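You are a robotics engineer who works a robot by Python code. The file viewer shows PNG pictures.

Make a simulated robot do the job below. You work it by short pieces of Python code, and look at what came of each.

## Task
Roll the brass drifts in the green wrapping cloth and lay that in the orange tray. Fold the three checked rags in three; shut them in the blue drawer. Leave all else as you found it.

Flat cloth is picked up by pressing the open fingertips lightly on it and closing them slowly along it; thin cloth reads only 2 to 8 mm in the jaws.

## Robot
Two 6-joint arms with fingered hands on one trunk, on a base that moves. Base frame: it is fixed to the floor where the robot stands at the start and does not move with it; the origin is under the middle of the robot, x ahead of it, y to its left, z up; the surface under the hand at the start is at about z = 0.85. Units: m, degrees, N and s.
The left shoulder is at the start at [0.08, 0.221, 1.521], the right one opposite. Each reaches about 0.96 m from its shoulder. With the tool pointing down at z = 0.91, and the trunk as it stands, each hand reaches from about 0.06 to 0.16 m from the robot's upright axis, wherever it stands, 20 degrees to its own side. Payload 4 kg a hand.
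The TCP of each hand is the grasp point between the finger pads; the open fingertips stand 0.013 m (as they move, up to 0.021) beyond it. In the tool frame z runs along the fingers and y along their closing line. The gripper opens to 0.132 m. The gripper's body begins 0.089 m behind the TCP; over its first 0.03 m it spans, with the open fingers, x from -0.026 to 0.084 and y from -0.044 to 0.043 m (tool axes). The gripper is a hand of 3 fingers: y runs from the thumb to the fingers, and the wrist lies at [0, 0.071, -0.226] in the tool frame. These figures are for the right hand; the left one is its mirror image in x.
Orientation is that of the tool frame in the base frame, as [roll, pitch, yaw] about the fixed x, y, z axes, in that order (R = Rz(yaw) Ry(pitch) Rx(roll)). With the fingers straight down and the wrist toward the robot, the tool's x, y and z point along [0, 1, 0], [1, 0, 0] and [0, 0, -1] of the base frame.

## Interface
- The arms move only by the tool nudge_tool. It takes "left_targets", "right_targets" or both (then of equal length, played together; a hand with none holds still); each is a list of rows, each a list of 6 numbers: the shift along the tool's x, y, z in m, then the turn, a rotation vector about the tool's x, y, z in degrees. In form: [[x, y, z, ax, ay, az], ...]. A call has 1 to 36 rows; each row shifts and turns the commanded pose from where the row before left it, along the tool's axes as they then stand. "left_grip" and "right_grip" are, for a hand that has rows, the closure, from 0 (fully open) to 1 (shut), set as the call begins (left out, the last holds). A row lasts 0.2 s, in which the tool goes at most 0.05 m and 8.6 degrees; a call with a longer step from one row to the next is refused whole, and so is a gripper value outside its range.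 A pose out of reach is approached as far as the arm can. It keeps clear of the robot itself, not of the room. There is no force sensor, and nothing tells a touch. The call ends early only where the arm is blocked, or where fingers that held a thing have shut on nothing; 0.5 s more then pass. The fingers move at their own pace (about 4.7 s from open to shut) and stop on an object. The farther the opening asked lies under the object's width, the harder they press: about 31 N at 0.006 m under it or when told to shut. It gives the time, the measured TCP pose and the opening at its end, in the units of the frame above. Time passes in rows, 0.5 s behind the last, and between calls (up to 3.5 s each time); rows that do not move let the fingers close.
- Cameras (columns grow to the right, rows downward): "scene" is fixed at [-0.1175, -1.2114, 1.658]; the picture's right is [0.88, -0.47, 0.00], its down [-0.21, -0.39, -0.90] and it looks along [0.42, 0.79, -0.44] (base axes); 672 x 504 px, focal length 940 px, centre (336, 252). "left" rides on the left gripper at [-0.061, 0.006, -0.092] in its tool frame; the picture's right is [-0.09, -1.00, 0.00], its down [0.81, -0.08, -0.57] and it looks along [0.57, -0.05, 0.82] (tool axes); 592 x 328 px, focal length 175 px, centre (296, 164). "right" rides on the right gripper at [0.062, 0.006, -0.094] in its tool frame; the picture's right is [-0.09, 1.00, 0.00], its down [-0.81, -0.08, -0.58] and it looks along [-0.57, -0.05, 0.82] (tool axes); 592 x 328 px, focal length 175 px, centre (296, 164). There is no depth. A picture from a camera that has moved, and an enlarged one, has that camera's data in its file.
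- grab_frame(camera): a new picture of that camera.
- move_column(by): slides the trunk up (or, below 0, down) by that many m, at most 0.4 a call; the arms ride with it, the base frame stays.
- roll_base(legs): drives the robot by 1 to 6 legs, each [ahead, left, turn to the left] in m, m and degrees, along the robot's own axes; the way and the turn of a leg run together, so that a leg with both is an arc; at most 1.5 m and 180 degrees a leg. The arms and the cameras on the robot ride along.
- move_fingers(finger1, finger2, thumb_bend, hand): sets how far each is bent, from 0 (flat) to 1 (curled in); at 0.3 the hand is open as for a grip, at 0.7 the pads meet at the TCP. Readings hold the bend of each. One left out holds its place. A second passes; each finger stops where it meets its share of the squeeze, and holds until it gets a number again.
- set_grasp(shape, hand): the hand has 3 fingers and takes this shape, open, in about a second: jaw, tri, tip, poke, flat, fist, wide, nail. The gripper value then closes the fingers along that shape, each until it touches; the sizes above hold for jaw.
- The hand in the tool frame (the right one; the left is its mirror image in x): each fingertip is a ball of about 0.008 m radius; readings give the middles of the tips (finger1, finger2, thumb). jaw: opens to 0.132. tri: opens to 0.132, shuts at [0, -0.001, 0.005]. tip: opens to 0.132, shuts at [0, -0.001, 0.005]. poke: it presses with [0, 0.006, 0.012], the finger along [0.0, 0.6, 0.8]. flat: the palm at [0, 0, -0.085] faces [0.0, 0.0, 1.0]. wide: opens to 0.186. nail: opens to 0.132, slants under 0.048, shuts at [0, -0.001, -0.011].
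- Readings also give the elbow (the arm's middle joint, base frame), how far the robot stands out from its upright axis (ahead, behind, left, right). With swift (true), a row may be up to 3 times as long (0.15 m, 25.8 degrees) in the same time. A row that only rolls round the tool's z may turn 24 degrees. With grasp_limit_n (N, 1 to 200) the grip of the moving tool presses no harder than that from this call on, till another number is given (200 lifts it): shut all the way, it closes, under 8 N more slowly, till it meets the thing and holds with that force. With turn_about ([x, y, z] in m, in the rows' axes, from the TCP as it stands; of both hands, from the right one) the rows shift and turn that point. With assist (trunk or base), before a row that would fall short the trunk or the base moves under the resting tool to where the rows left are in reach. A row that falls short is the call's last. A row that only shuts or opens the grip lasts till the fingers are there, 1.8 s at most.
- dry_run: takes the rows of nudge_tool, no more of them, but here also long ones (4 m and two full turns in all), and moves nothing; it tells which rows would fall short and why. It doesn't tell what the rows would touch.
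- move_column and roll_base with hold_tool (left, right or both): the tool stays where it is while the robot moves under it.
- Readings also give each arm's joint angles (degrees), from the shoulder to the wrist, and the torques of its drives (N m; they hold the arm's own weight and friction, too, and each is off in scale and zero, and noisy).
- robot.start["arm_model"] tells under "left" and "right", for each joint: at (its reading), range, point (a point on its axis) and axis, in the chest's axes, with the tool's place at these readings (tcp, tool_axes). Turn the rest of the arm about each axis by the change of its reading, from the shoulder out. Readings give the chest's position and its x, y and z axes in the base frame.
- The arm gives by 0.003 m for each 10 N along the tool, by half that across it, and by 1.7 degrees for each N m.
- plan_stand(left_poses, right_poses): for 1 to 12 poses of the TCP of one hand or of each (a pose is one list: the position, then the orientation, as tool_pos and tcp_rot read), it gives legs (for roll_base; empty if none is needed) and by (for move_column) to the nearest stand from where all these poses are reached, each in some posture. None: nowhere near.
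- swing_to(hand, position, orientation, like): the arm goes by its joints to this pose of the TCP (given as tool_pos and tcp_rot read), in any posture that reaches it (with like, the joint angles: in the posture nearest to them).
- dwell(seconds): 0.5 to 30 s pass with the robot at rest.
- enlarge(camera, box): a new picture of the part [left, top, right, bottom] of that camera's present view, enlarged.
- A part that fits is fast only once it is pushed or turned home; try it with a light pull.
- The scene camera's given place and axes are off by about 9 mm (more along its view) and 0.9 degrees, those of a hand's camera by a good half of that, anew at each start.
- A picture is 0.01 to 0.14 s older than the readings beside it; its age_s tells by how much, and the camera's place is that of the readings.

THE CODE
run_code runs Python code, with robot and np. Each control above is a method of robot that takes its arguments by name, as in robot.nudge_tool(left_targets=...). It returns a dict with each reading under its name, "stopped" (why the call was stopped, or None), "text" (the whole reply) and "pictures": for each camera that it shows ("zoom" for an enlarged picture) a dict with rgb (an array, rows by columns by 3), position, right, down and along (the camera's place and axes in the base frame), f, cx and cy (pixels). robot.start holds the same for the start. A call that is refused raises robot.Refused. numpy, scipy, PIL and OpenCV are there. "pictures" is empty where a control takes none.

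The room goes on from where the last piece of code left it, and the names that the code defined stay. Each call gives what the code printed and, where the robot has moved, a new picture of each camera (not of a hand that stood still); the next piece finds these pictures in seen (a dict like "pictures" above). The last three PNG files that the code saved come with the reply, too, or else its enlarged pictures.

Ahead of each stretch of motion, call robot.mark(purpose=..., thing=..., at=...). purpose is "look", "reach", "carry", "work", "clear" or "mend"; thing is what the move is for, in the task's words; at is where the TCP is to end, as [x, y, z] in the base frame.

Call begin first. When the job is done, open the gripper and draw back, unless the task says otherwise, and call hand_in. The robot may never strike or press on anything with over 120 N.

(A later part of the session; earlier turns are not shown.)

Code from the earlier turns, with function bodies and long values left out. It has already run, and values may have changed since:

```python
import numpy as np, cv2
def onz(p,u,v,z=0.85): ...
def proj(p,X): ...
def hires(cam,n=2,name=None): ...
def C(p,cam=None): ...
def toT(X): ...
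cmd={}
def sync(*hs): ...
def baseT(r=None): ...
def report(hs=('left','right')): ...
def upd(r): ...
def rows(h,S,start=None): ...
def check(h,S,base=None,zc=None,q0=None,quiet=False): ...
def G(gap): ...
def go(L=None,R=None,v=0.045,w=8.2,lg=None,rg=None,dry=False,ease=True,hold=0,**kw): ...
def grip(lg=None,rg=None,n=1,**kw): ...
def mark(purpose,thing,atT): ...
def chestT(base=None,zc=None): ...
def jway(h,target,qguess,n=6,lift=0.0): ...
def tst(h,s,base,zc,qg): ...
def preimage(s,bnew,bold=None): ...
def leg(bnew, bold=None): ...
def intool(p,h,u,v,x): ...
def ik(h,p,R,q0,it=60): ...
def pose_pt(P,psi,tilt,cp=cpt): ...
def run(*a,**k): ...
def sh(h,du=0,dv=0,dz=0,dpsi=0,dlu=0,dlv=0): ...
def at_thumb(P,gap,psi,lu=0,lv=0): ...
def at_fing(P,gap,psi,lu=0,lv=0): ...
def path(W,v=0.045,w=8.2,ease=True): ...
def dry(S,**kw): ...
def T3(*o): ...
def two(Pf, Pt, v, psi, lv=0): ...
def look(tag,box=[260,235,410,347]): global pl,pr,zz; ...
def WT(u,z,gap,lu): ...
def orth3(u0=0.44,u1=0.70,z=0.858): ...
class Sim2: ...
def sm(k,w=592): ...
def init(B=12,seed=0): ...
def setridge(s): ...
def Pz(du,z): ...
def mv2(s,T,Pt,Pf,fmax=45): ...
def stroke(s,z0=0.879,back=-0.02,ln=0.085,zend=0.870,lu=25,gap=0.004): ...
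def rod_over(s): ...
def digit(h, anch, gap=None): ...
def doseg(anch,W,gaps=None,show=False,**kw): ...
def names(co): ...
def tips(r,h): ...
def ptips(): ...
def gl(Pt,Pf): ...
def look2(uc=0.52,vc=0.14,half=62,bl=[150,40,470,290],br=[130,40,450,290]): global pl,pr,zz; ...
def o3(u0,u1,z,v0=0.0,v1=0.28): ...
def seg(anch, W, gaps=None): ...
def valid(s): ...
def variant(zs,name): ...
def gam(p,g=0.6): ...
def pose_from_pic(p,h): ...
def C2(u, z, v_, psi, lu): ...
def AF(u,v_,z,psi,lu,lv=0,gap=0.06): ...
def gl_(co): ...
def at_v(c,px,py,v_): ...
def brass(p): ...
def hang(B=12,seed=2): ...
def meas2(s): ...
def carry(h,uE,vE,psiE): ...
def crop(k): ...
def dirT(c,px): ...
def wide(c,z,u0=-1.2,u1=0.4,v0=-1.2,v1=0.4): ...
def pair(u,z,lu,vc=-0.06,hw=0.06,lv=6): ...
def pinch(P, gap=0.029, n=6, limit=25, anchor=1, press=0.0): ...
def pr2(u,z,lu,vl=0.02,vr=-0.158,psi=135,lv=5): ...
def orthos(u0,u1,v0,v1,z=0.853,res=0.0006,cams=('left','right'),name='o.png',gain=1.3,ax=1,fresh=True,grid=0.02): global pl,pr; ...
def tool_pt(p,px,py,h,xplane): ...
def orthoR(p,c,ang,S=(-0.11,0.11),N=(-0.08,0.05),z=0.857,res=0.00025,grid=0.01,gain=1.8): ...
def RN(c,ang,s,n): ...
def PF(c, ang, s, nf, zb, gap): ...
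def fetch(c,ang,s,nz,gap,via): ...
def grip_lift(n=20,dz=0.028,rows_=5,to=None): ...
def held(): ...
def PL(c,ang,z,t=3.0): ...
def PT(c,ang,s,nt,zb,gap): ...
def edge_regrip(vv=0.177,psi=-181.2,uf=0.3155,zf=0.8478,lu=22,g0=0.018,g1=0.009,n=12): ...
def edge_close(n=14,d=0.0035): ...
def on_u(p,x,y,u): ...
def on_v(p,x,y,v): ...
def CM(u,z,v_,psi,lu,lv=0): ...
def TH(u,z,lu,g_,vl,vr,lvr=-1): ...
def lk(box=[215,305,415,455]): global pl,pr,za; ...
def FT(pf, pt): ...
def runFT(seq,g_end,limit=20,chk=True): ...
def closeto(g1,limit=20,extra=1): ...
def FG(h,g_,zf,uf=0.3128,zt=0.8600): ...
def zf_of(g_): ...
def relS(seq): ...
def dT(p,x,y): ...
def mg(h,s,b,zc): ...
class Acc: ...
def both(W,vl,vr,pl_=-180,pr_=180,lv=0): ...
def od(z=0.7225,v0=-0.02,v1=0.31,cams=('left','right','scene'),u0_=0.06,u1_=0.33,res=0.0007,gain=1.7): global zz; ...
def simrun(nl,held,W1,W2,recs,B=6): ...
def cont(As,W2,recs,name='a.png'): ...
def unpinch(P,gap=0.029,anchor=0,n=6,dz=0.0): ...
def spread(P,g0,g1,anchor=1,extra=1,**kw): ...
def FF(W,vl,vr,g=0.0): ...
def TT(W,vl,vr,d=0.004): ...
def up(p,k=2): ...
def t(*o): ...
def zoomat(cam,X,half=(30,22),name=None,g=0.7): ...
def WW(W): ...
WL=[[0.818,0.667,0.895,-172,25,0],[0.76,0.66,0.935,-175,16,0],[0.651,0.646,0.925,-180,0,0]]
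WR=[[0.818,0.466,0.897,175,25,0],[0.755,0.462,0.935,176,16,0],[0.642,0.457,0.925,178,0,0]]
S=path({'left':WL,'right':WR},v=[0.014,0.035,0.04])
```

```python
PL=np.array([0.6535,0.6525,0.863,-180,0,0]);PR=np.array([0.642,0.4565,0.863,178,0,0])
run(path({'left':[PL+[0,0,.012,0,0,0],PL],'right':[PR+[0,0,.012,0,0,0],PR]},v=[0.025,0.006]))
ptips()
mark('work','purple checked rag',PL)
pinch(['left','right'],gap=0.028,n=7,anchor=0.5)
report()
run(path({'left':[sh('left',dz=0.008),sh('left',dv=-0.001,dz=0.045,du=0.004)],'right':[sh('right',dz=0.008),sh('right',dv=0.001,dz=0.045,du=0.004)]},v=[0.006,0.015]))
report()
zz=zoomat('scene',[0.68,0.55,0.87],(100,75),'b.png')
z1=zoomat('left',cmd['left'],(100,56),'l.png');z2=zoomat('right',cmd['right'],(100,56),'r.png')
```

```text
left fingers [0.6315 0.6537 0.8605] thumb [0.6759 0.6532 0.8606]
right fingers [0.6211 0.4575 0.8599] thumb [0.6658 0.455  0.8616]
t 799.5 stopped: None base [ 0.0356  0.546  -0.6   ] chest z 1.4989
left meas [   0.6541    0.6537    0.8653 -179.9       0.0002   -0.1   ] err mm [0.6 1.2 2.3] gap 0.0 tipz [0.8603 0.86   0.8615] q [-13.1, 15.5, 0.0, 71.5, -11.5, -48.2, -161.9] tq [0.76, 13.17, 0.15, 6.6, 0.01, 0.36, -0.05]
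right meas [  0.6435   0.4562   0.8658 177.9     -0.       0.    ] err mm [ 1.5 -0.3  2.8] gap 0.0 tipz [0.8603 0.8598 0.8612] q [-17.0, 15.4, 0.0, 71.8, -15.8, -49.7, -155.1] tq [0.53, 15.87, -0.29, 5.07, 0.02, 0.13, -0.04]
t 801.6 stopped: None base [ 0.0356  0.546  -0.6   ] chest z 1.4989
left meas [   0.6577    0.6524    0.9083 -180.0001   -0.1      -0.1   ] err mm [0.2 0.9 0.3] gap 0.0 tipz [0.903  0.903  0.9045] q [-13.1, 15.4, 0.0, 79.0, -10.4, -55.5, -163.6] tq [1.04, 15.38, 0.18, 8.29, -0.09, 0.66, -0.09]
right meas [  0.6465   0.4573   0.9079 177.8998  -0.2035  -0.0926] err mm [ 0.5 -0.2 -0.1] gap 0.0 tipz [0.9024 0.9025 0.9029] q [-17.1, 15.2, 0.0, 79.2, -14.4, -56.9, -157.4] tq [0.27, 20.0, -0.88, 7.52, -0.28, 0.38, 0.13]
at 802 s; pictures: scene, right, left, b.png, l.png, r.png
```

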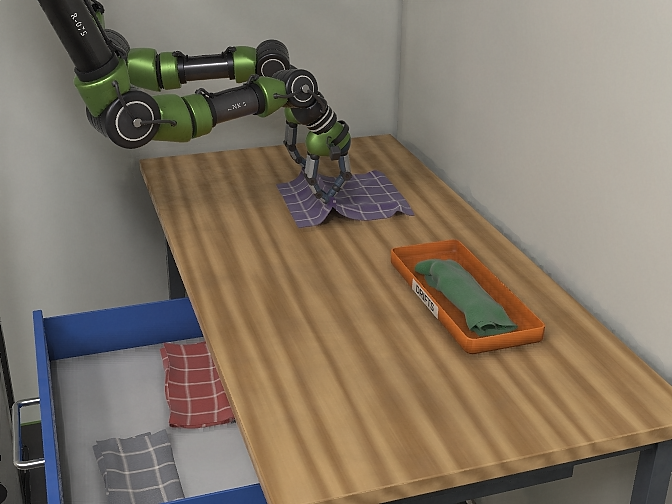

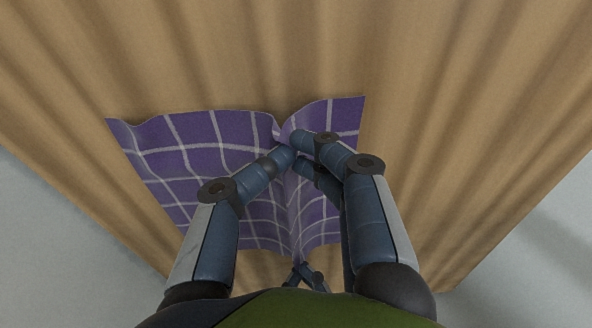

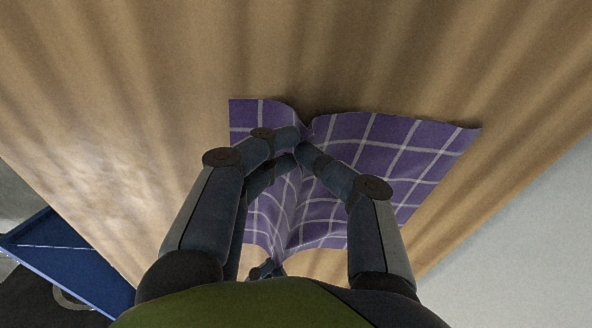

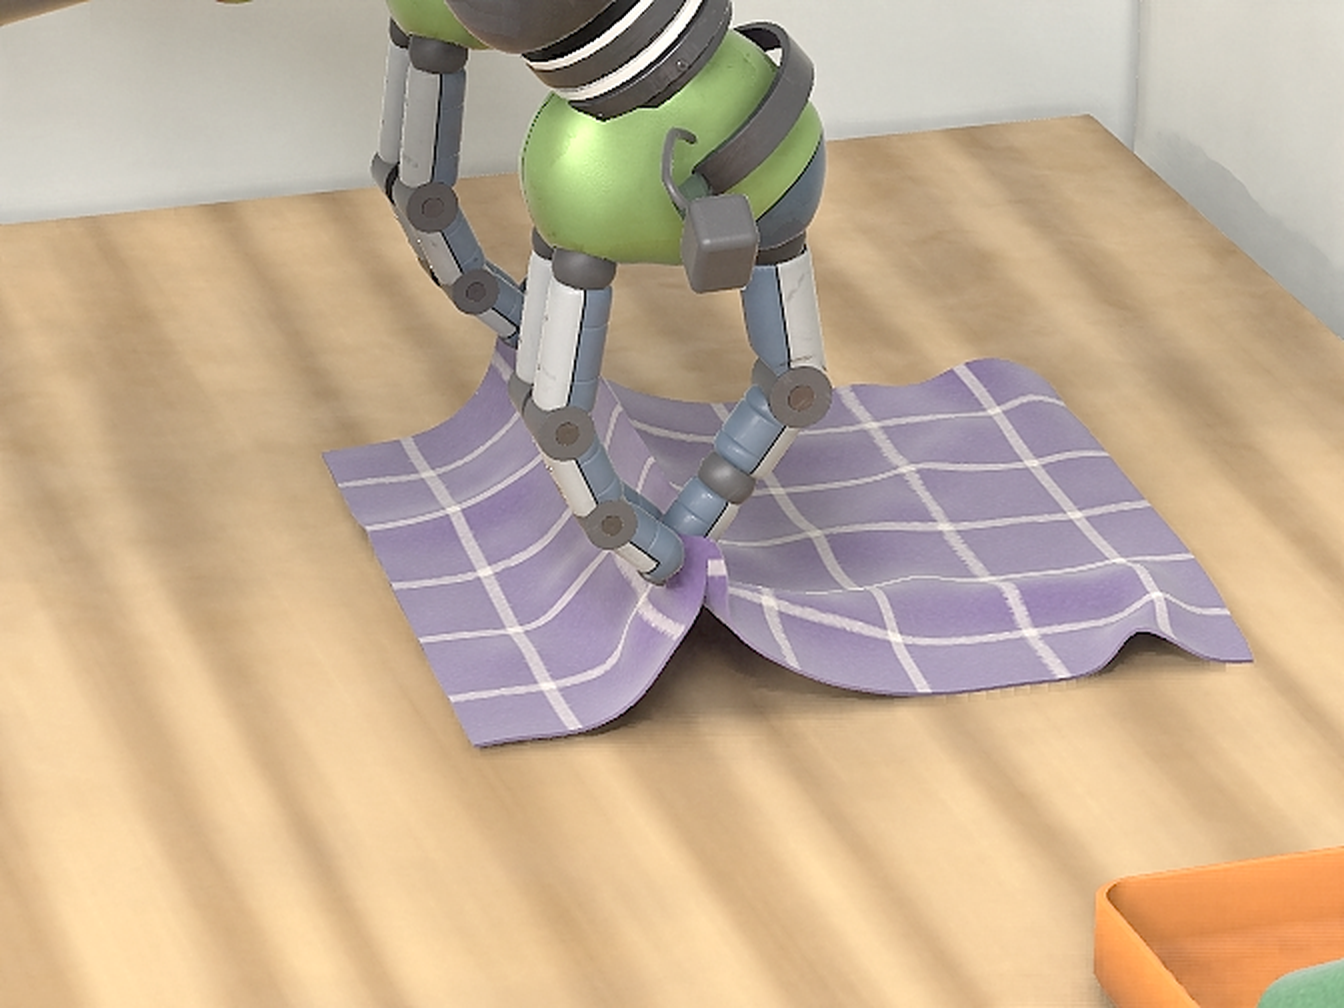

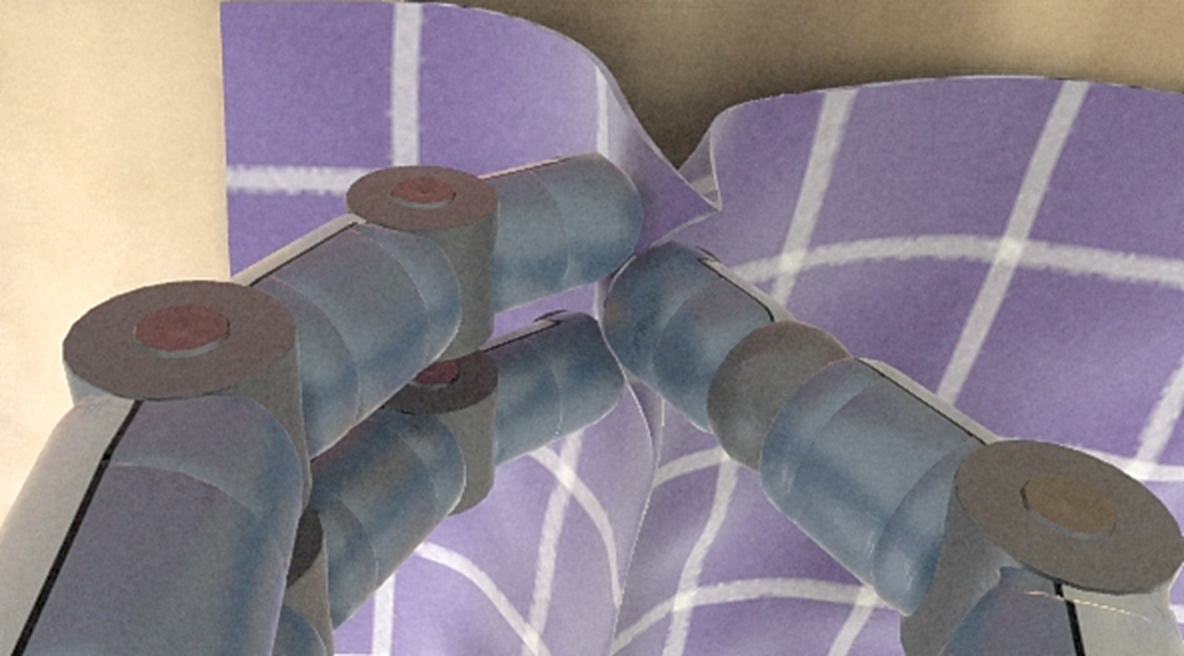

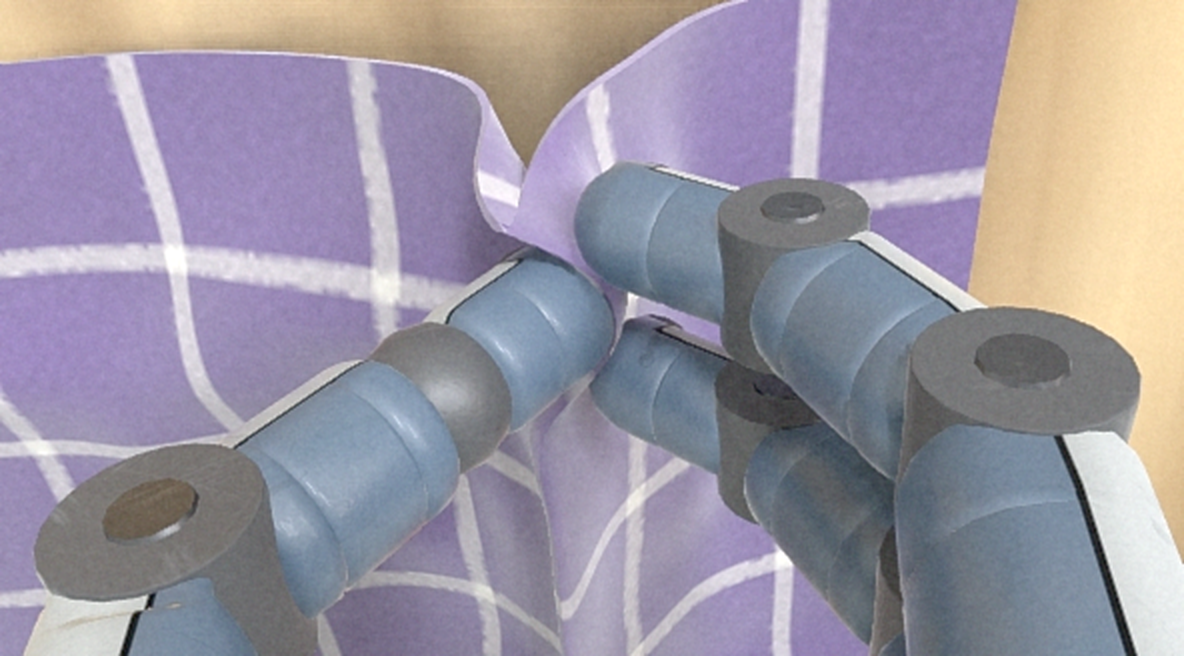

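```python
b=baseT()
WL=[[0.655,0.650,0.98,-180,0,0],[0.60,0.643,1.07,-180,3,0],[b[0]+0.451,b[1]+0.087,1.098,-180,7,0]]
WR=[[0.648,0.4555,0.98,179,0,0],[0.597,0.4485,1.07,179.5,3,0],[b[0]+0.449,b[1]-0.1075,1.098,179.5,7,0]]
S=path({'left':WL,'right':WR},v=[0.026,0.03,0.026])
if dry(S):
    mark('carry','purple checked rag',[0.25,0.2415,1.098])
    run(S);report()
    zz=zoomat('scene',[0.49,0.54,0.98],(130,97),'b.png')
```

```text
left n 12 margins [8, 7, 7, 6, 6, 6, 7, 7, 8, 9, 11, 12] qend [ -26.   -3.  134.  -19.  -87. -160.] max dq [2. 3. 6. 2. 4. 2.] elbow/wrist max u,v [0.26 0.76 0.59 0.65]
right n 12 margins [13, 11, 10, 9, 8, 7, 7, 7, 7, 8, 9, 10] qend [ -23.   -4.  134.  -17.  -86. -162.] max dq [1. 4. 7. 1. 4. 2.] elbow/wrist max u,v [0.25 0.36 0.58 0.46]
every row is in reach
t 804.6 stopped: None base [ 0.0356  0.546  -0.6   ] chest z 1.4989
left meas [   0.4878    0.6342    1.0984 -179.9       6.7       0.0117] err mm [1.2 1.2 0.4] gap 0.0 tipz [1.0927 1.0927 1.0955] q [-25.3, -3.4, 0.0, 133.7, -18.5, -86.7, -160.7] tq [1.28, 7.56, 0.13, 6.8, -0.17, 0.77, -0.04]
right meas [  0.4863   0.4391   1.0976 179.594    6.9005   0.0513] err mm [ 1.7  0.5 -0.4] gap 0.0 tipz [1.0913 1.0916 1.0934] q [-23.6, -4.2, 0.0, 134.4, -17.0, -85.9, -162.0] tq [1.17, 10.78, -0.21, 6.38, -0.15, 0.37, 0.01]
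at 805 s; pictures: scene, right, left, b.png
```

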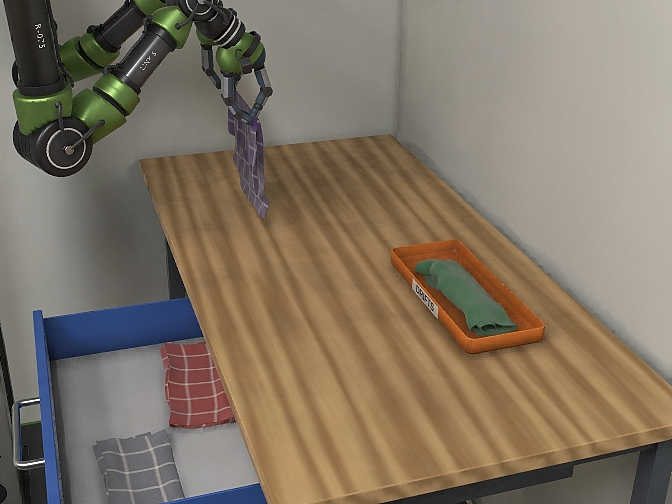

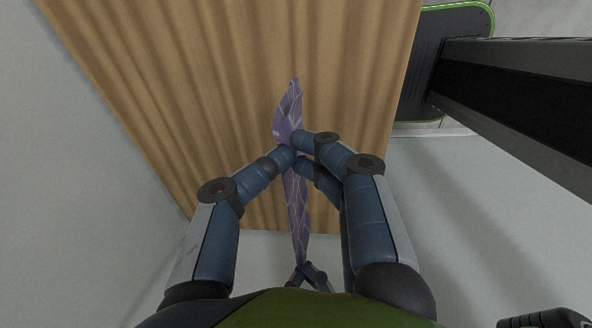

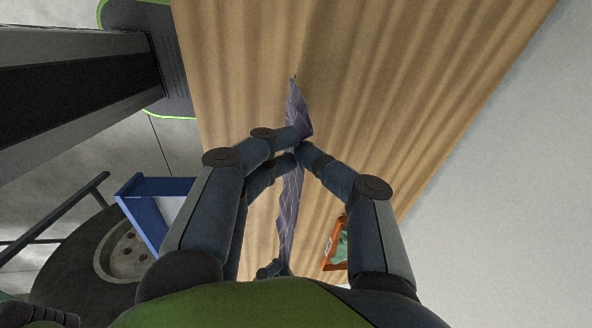

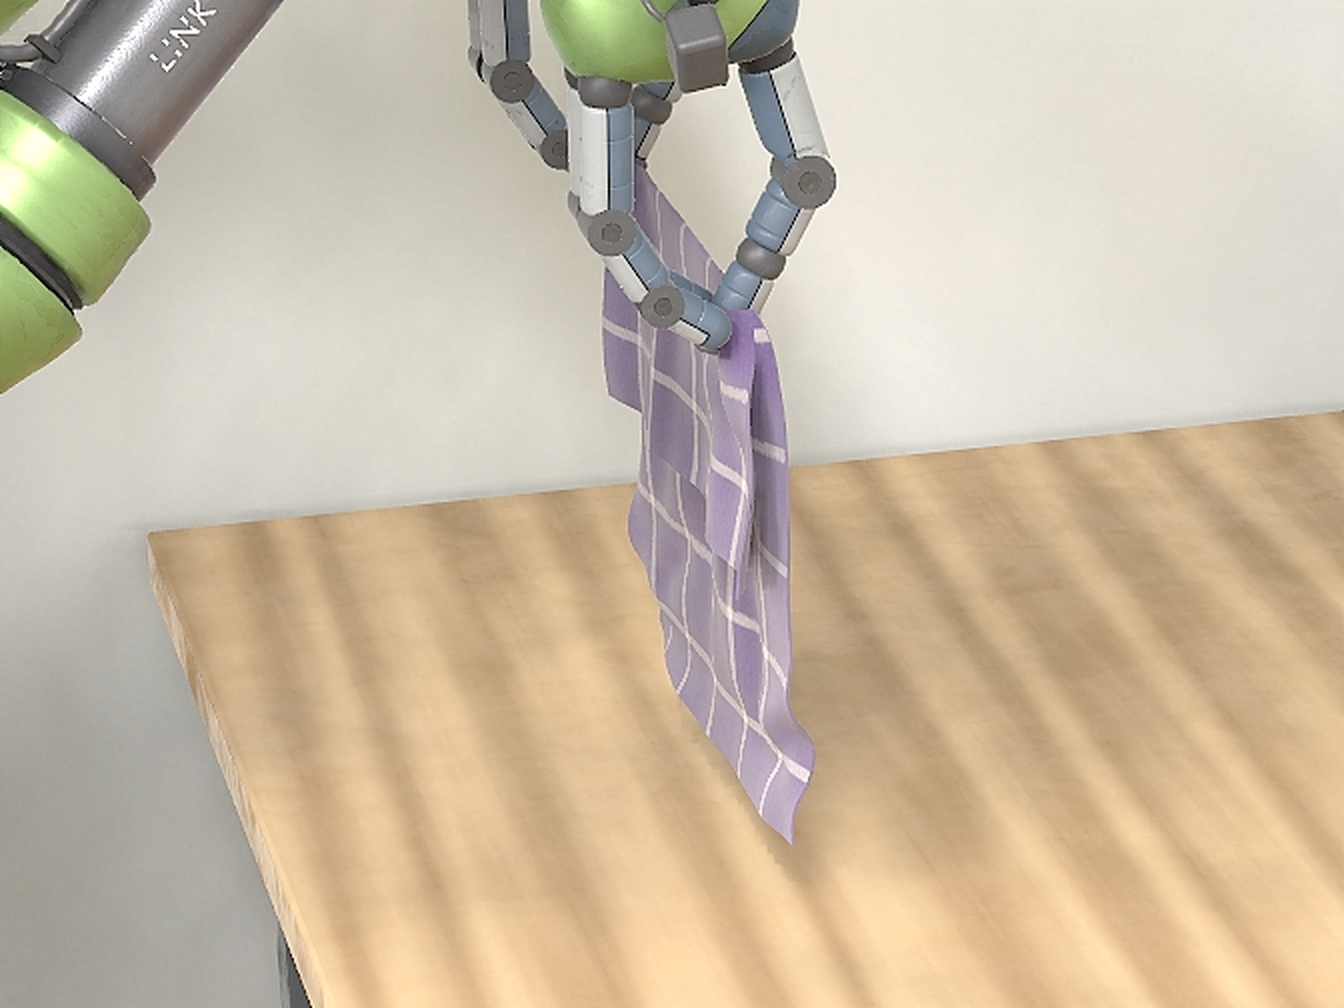

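```python
upd(robot.roll_base(legs=[leg([-0.20,0.15,0.0])]));sync();report()
zz=zoomat('scene',[0.25,0.14,0.93],(130,130),'b.png')
pl=hires('left',2,'l.png');pr=hires('right',2,'r.png')
```

```text
t 810.4 stopped: None base [-0.199   0.1438  0.1   ] chest z 1.4989
left meas [   0.2489    0.2365    1.0989 -179.3059    6.6983    0.1814] err mm [0. 0. 0.] gap 0.0 tipz [1.0932 1.0932 1.096 ] q [-25.3, -3.4, 0.0, 133.8, -18.5, -86.8, -160.6] tq [1.57, 7.88, 0.31, 7.09, -0.22, 0.74, -0.15]
right meas [  0.2492   0.0413   1.0979 180.094    6.8998   0.1116] err mm [0. 0. 0.] gap 0.0 tipz [1.0916 1.0917 1.0942] q [-23.6, -4.3, 0.0, 134.5, -17.0, -86.0, -162.0] tq [1.15, 10.71, 0.39, 6.67, -0.23, 0.68, 0.03]
at 812 s; pictures: scene, right, left, b.png, l.png, r.png
```

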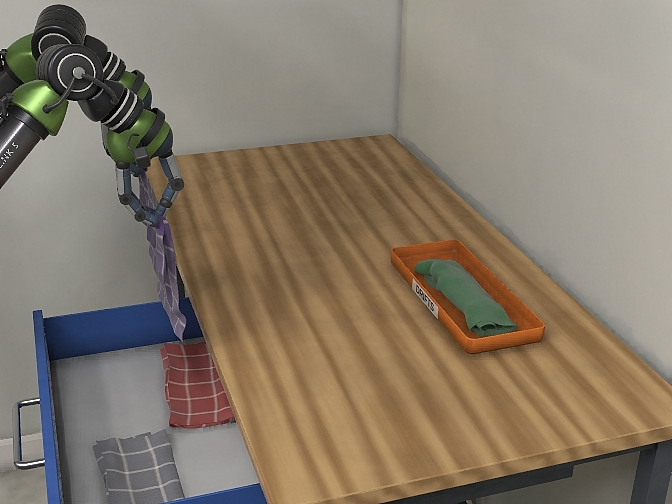

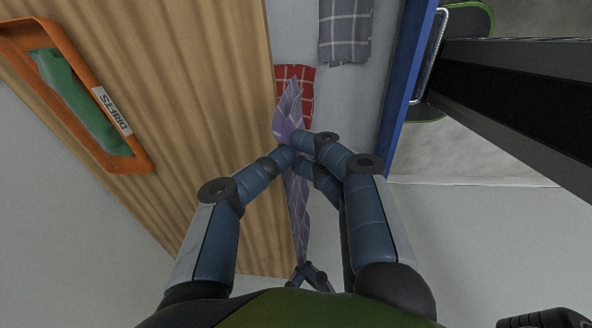

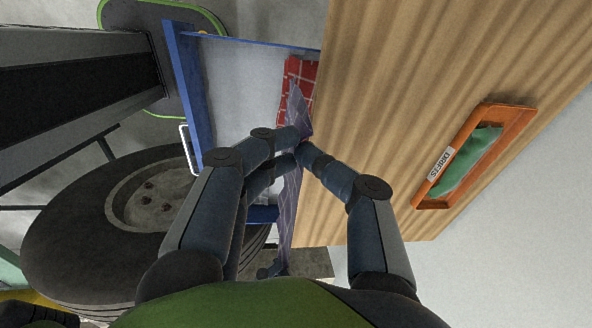

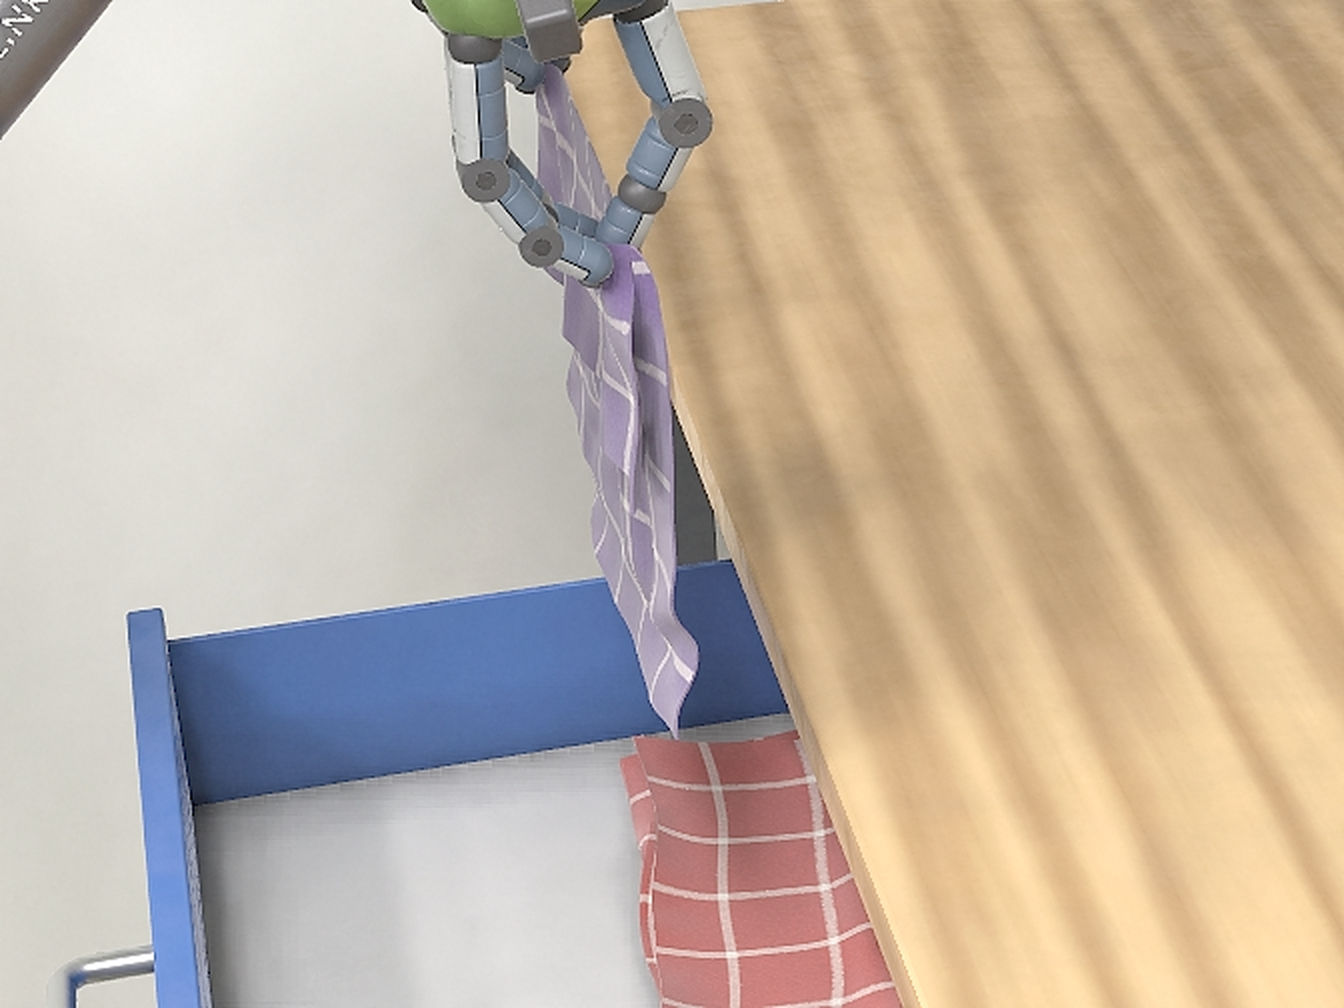

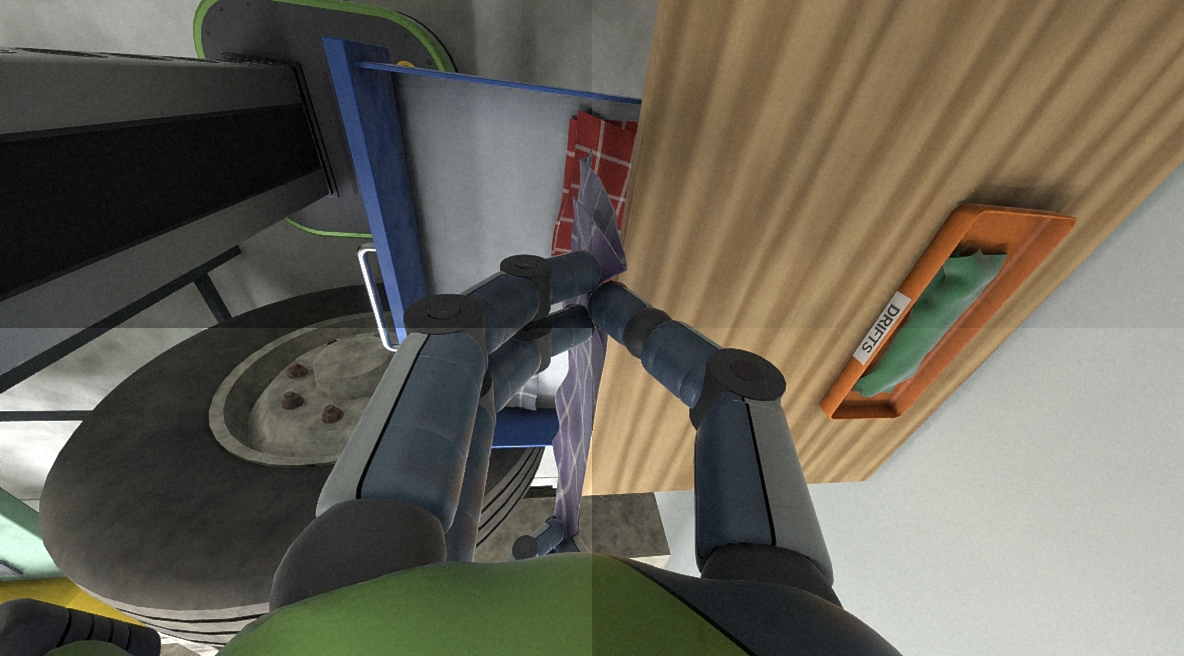

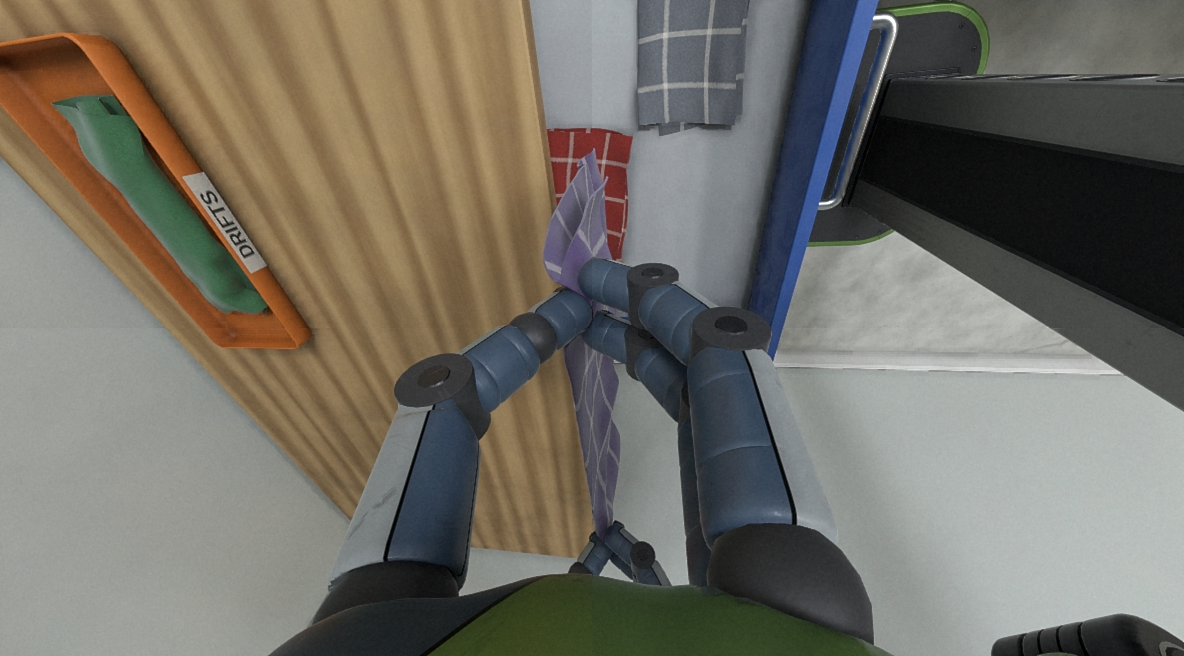

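```python
S1=C(zz,'scene');R1=C(pr,'right');L1=C(pl,'left')
print('R corner',t((S1,677,738,2),(R1,594,149,1)))
print('R short corner',t((S1,628,476,2),(R1,606,178,1)))
for z in (0.87,0.88,0.89): 
    X=onz(L1,590,151,z);print('L corner',toT(X).round(4),(2*proj(S1,X)).round())
z1=zoomat('left',[0.255,0.25,0.90],(50,28),'l.png');z2=zoomat('right',[0.255,0.03,0.90],(50,28),'r.png')
z3=zoomat('scene',[0.255,0.2,0.90],(55,55),'b.png')
```

```text
R corner (array([0.2639, 0.0172, 0.8894]), [0.0045, 0.0045])
R short corner (array([0.248 , 0.0141, 1.0096]), [0.0002, 0.0002])
L corner [0.2751 0.2577 0.87  ] [624. 496.]
L corner [0.2738 0.2591 0.88  ] [619. 476.]
L corner [0.2725 0.2605 0.89  ] [614. 455.]
at 813 s; pictures: l.png, r.png, b.png
```

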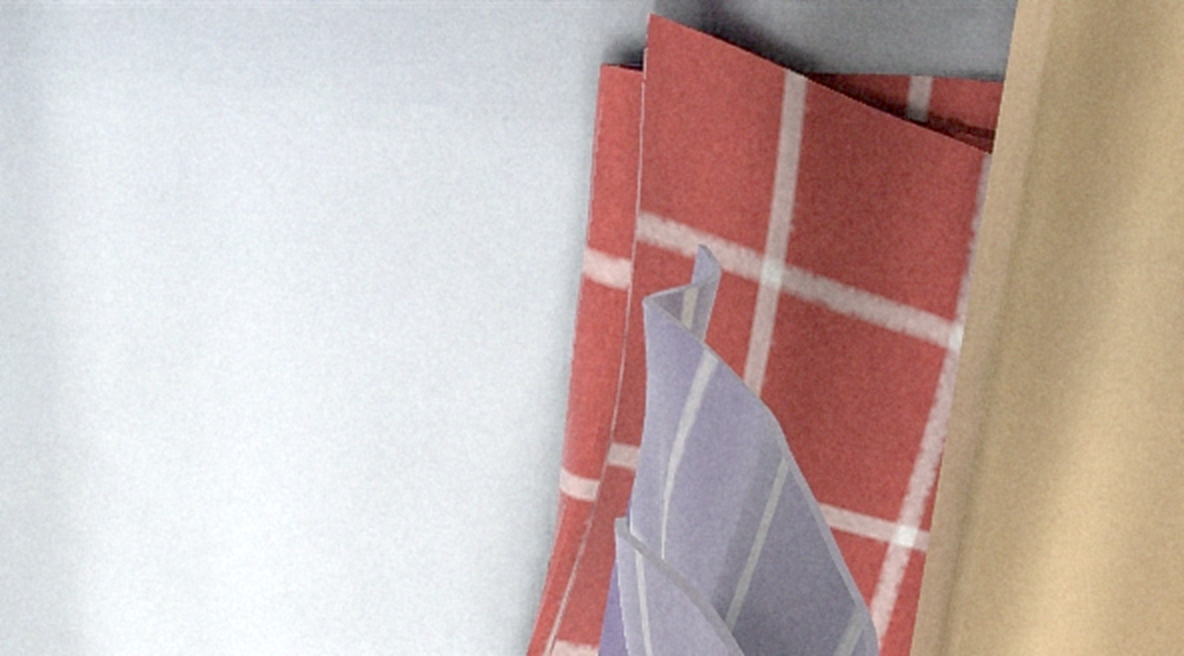

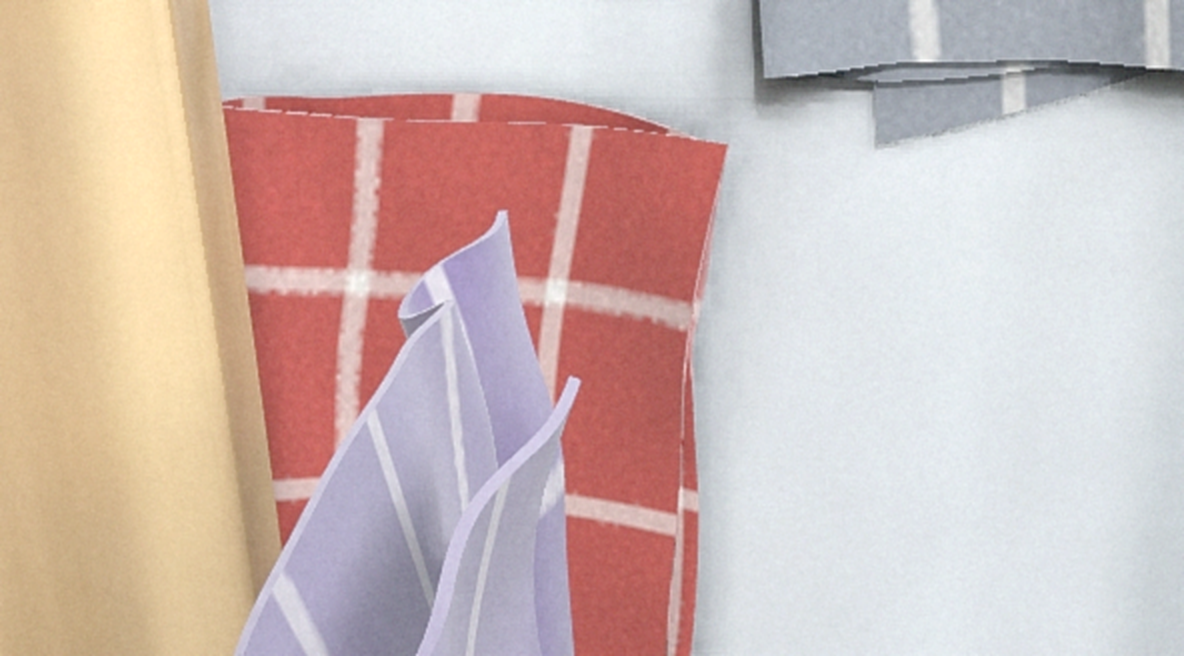

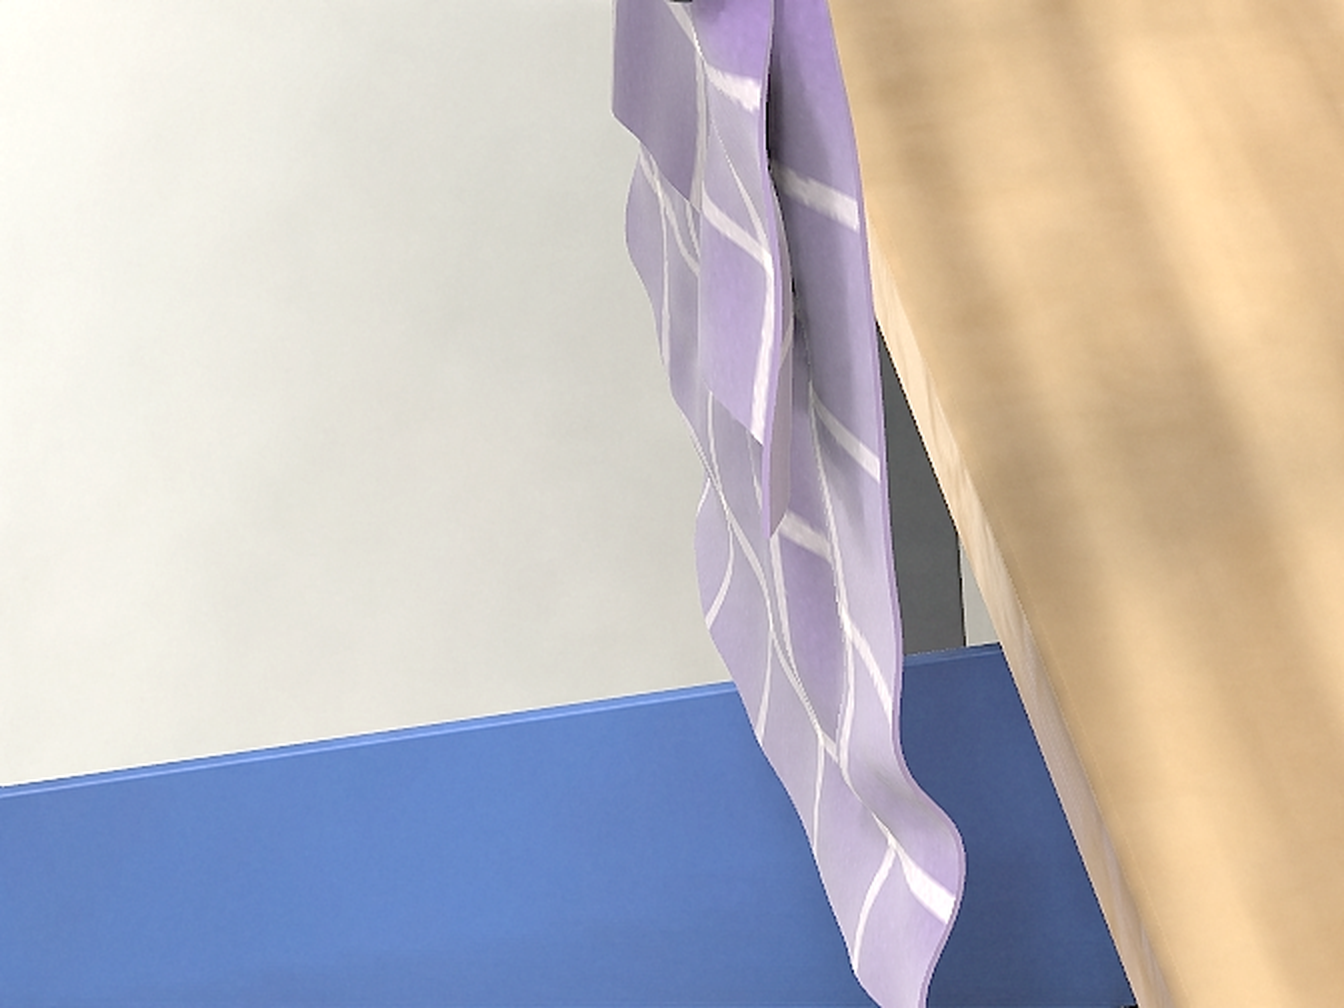

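```python
z4=zoomat('scene',[0.255,0.08,0.90],(45,45),'b.png')
z2=zoomat('right',[0.255,0.03,0.90],(50,28),'r.png')
S3=C(z3,'scene')
for (x,y),v in zip([(856,968),(815,850),(762,745),(708,626)],[0.047,0.090,0.133,0.176]):
    print(np.round(on_v(S3,x/2,y/2,v),4), np.round(on_v(S3,x/2,y/2,v+0.043),4))
za=robot.enlarge(camera='scene',box=[50,330,230,465])['pictures']['zoom']
od(v0=-0.06,v1=0.31)
```

```text
[0.2621 0.047  0.8901] [0.2677 0.09   0.8638]
[0.2622 0.09   0.8888] [0.2675 0.133  0.8633]
[0.2596 0.133  0.8864] [0.2648 0.176  0.8616]
[0.2568 0.176  0.8881] [0.2616 0.219  0.8641]
at 813 s; pictures: b.png, r.png, o.png
```

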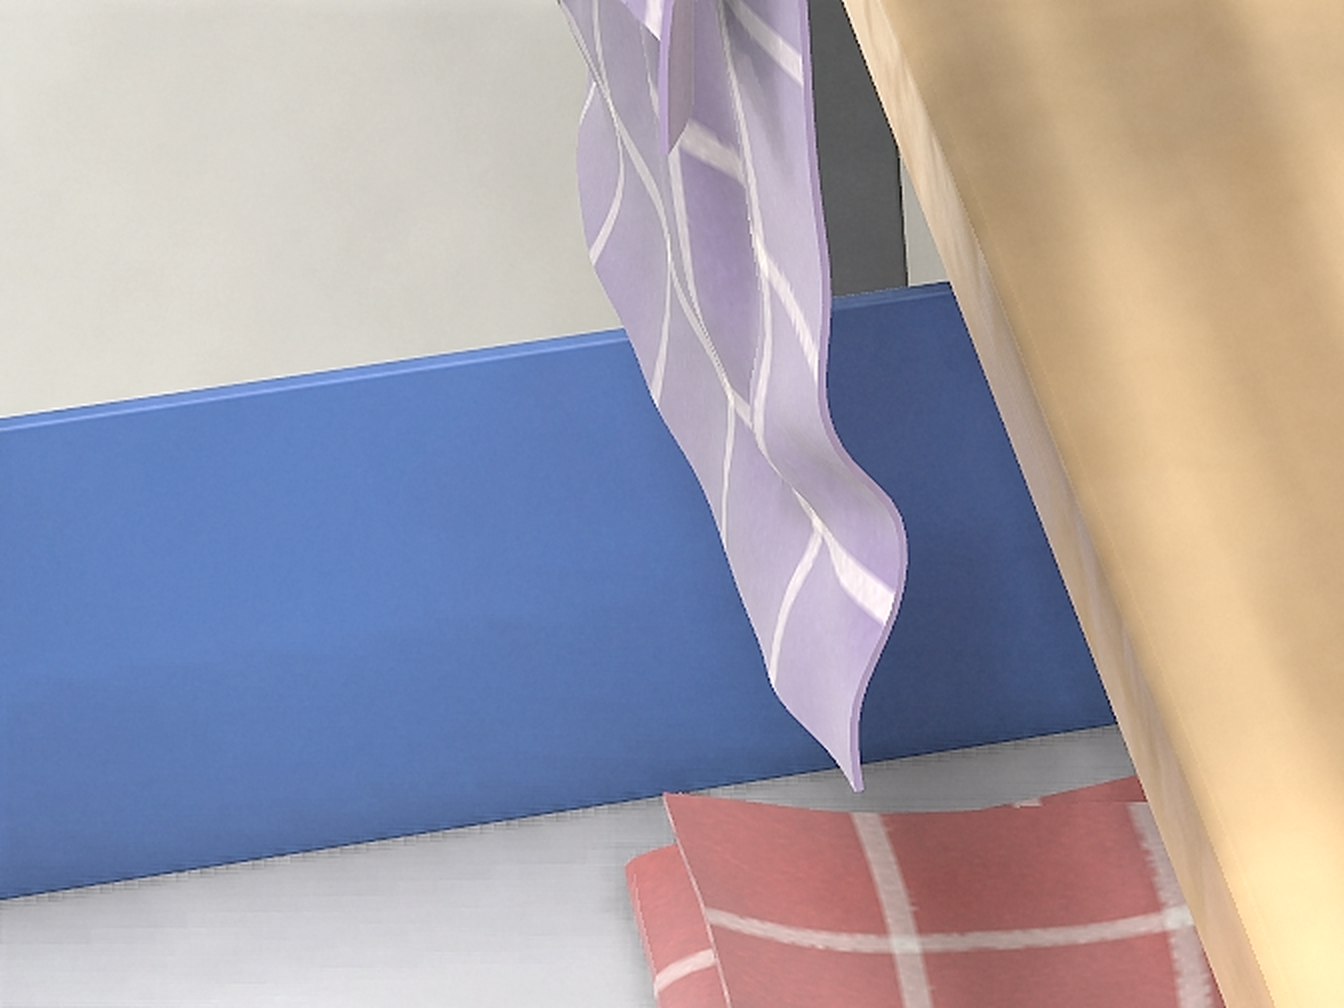

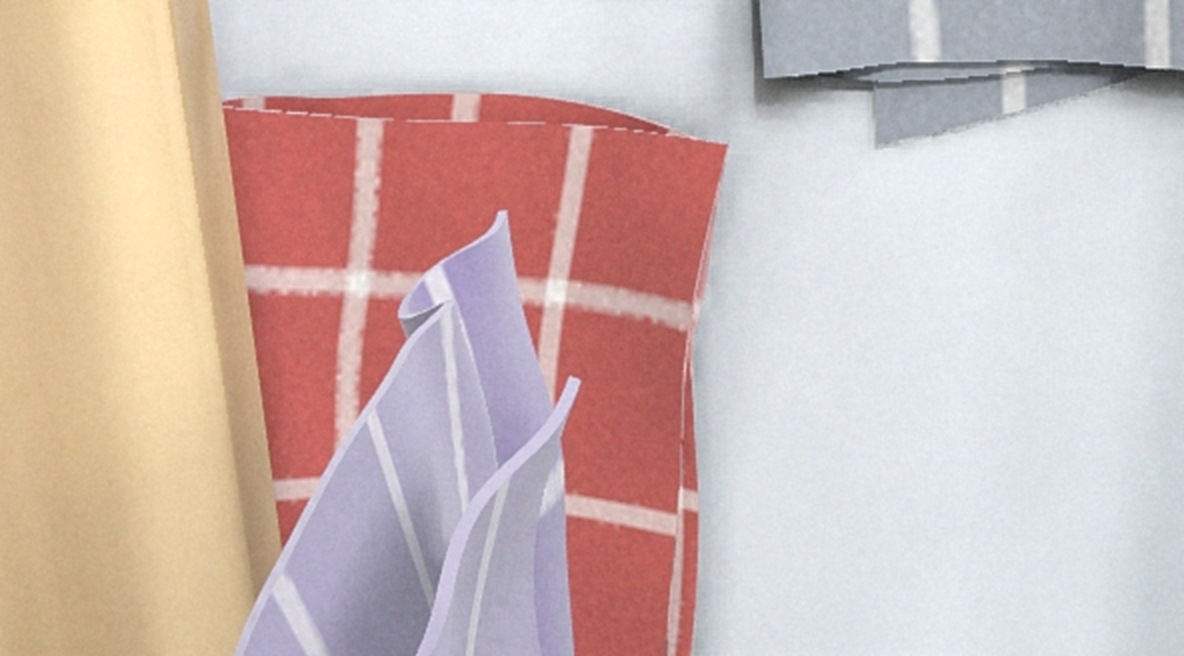

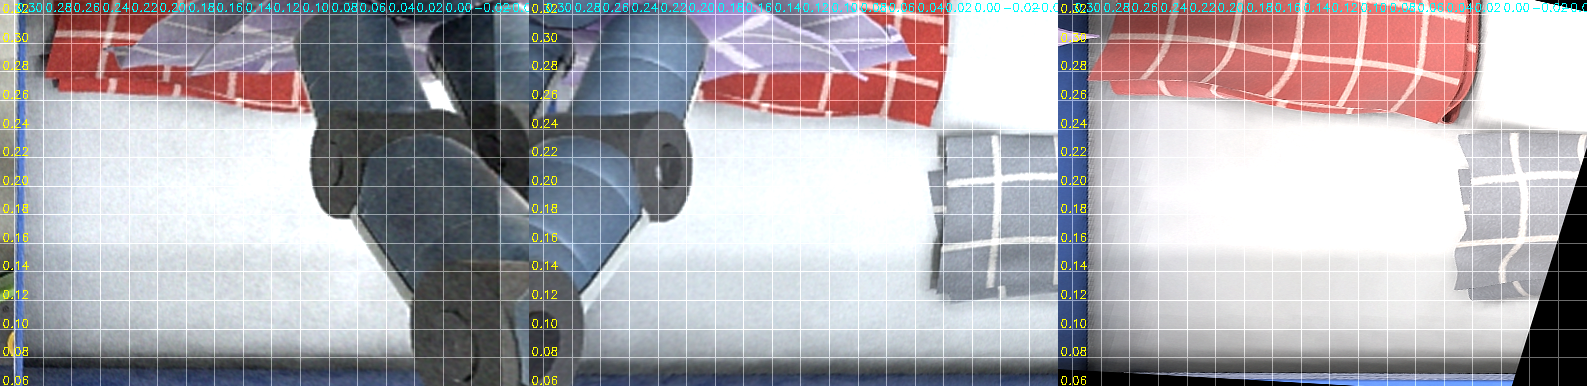

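```python
vl,vr=0.254,0.0592
W=[(0.246,0.985,8),(0.244,0.9405,7),(0.230,0.9300,6),(0.197,0.9220,5),(0.160,0.8975,1),(0.099,0.831,-6),(0.101,0.8235,-6),(0.114,0.810,-6),(0.130,0.802,-6)]
vv=[.03,.02,.012,.014,.016,.018,.010,.012,.013]
S=path(both(W[:5],vl,vr),v=vv[:5])
if dry(S):
    mark('work','purple checked rag',[0.16,vl,0.8975])
    run(S);report()
lk([50,290,230,425])
od(v0=-0.02,v1=0.31)
```

```text
left n 14 margins [12, 13, 14, 15, 17, 18, 19, 19, 21, 22, 24, 25, 26, 26] qend [ -29.  -23.  117.  -22.  -59. -146.] max dq [1. 3. 3. 1. 6. 1.] elbow/wrist max u,v [-0.11  0.42  0.15  0.25]
right n 14 margins [11, 14, 17, 19, 21, 22, 23, 24, 25, 27, 29, 30, 31, 31] qend [ -34.  -21.  115.  -24.  -61. -141.] max dq [1. 2. 4. 1. 5. 3.] elbow/wrist max u,v [-0.11 -0.08  0.15  0.06]
every row is in reach
t 816.9 stopped: None base [-0.1991  0.1439  0.1   ] chest z 1.4989
left meas [   0.1602    0.2549    0.897  -180.        1.1      -0.    ] err mm [ 0.2  0.9 -0.5] gap 0.0 tipz [0.8916 0.8916 0.8933] q [-28.2, -22.9, 0.0, 116.3, -21.5, -57.7, -146.3] tq [1.02, 1.37, 0.19, 8.12, -0.18, 0.51, -0.11]
right meas [  0.16     0.06     0.8975 180.099    1.1998   0.1021] err mm [-0.   0.8  0. ] gap 0.0 tipz [0.8918 0.8918 0.8932] q [-33.8, -20.9, 0.0, 115.0, -24.8, -60.5, -140.3] tq [0.83, 4.16, -0.61, 7.02, -0.4, 0.25, 0.14]
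at 817 s; pictures: scene, right, left, l.png, b.png, o.png
```

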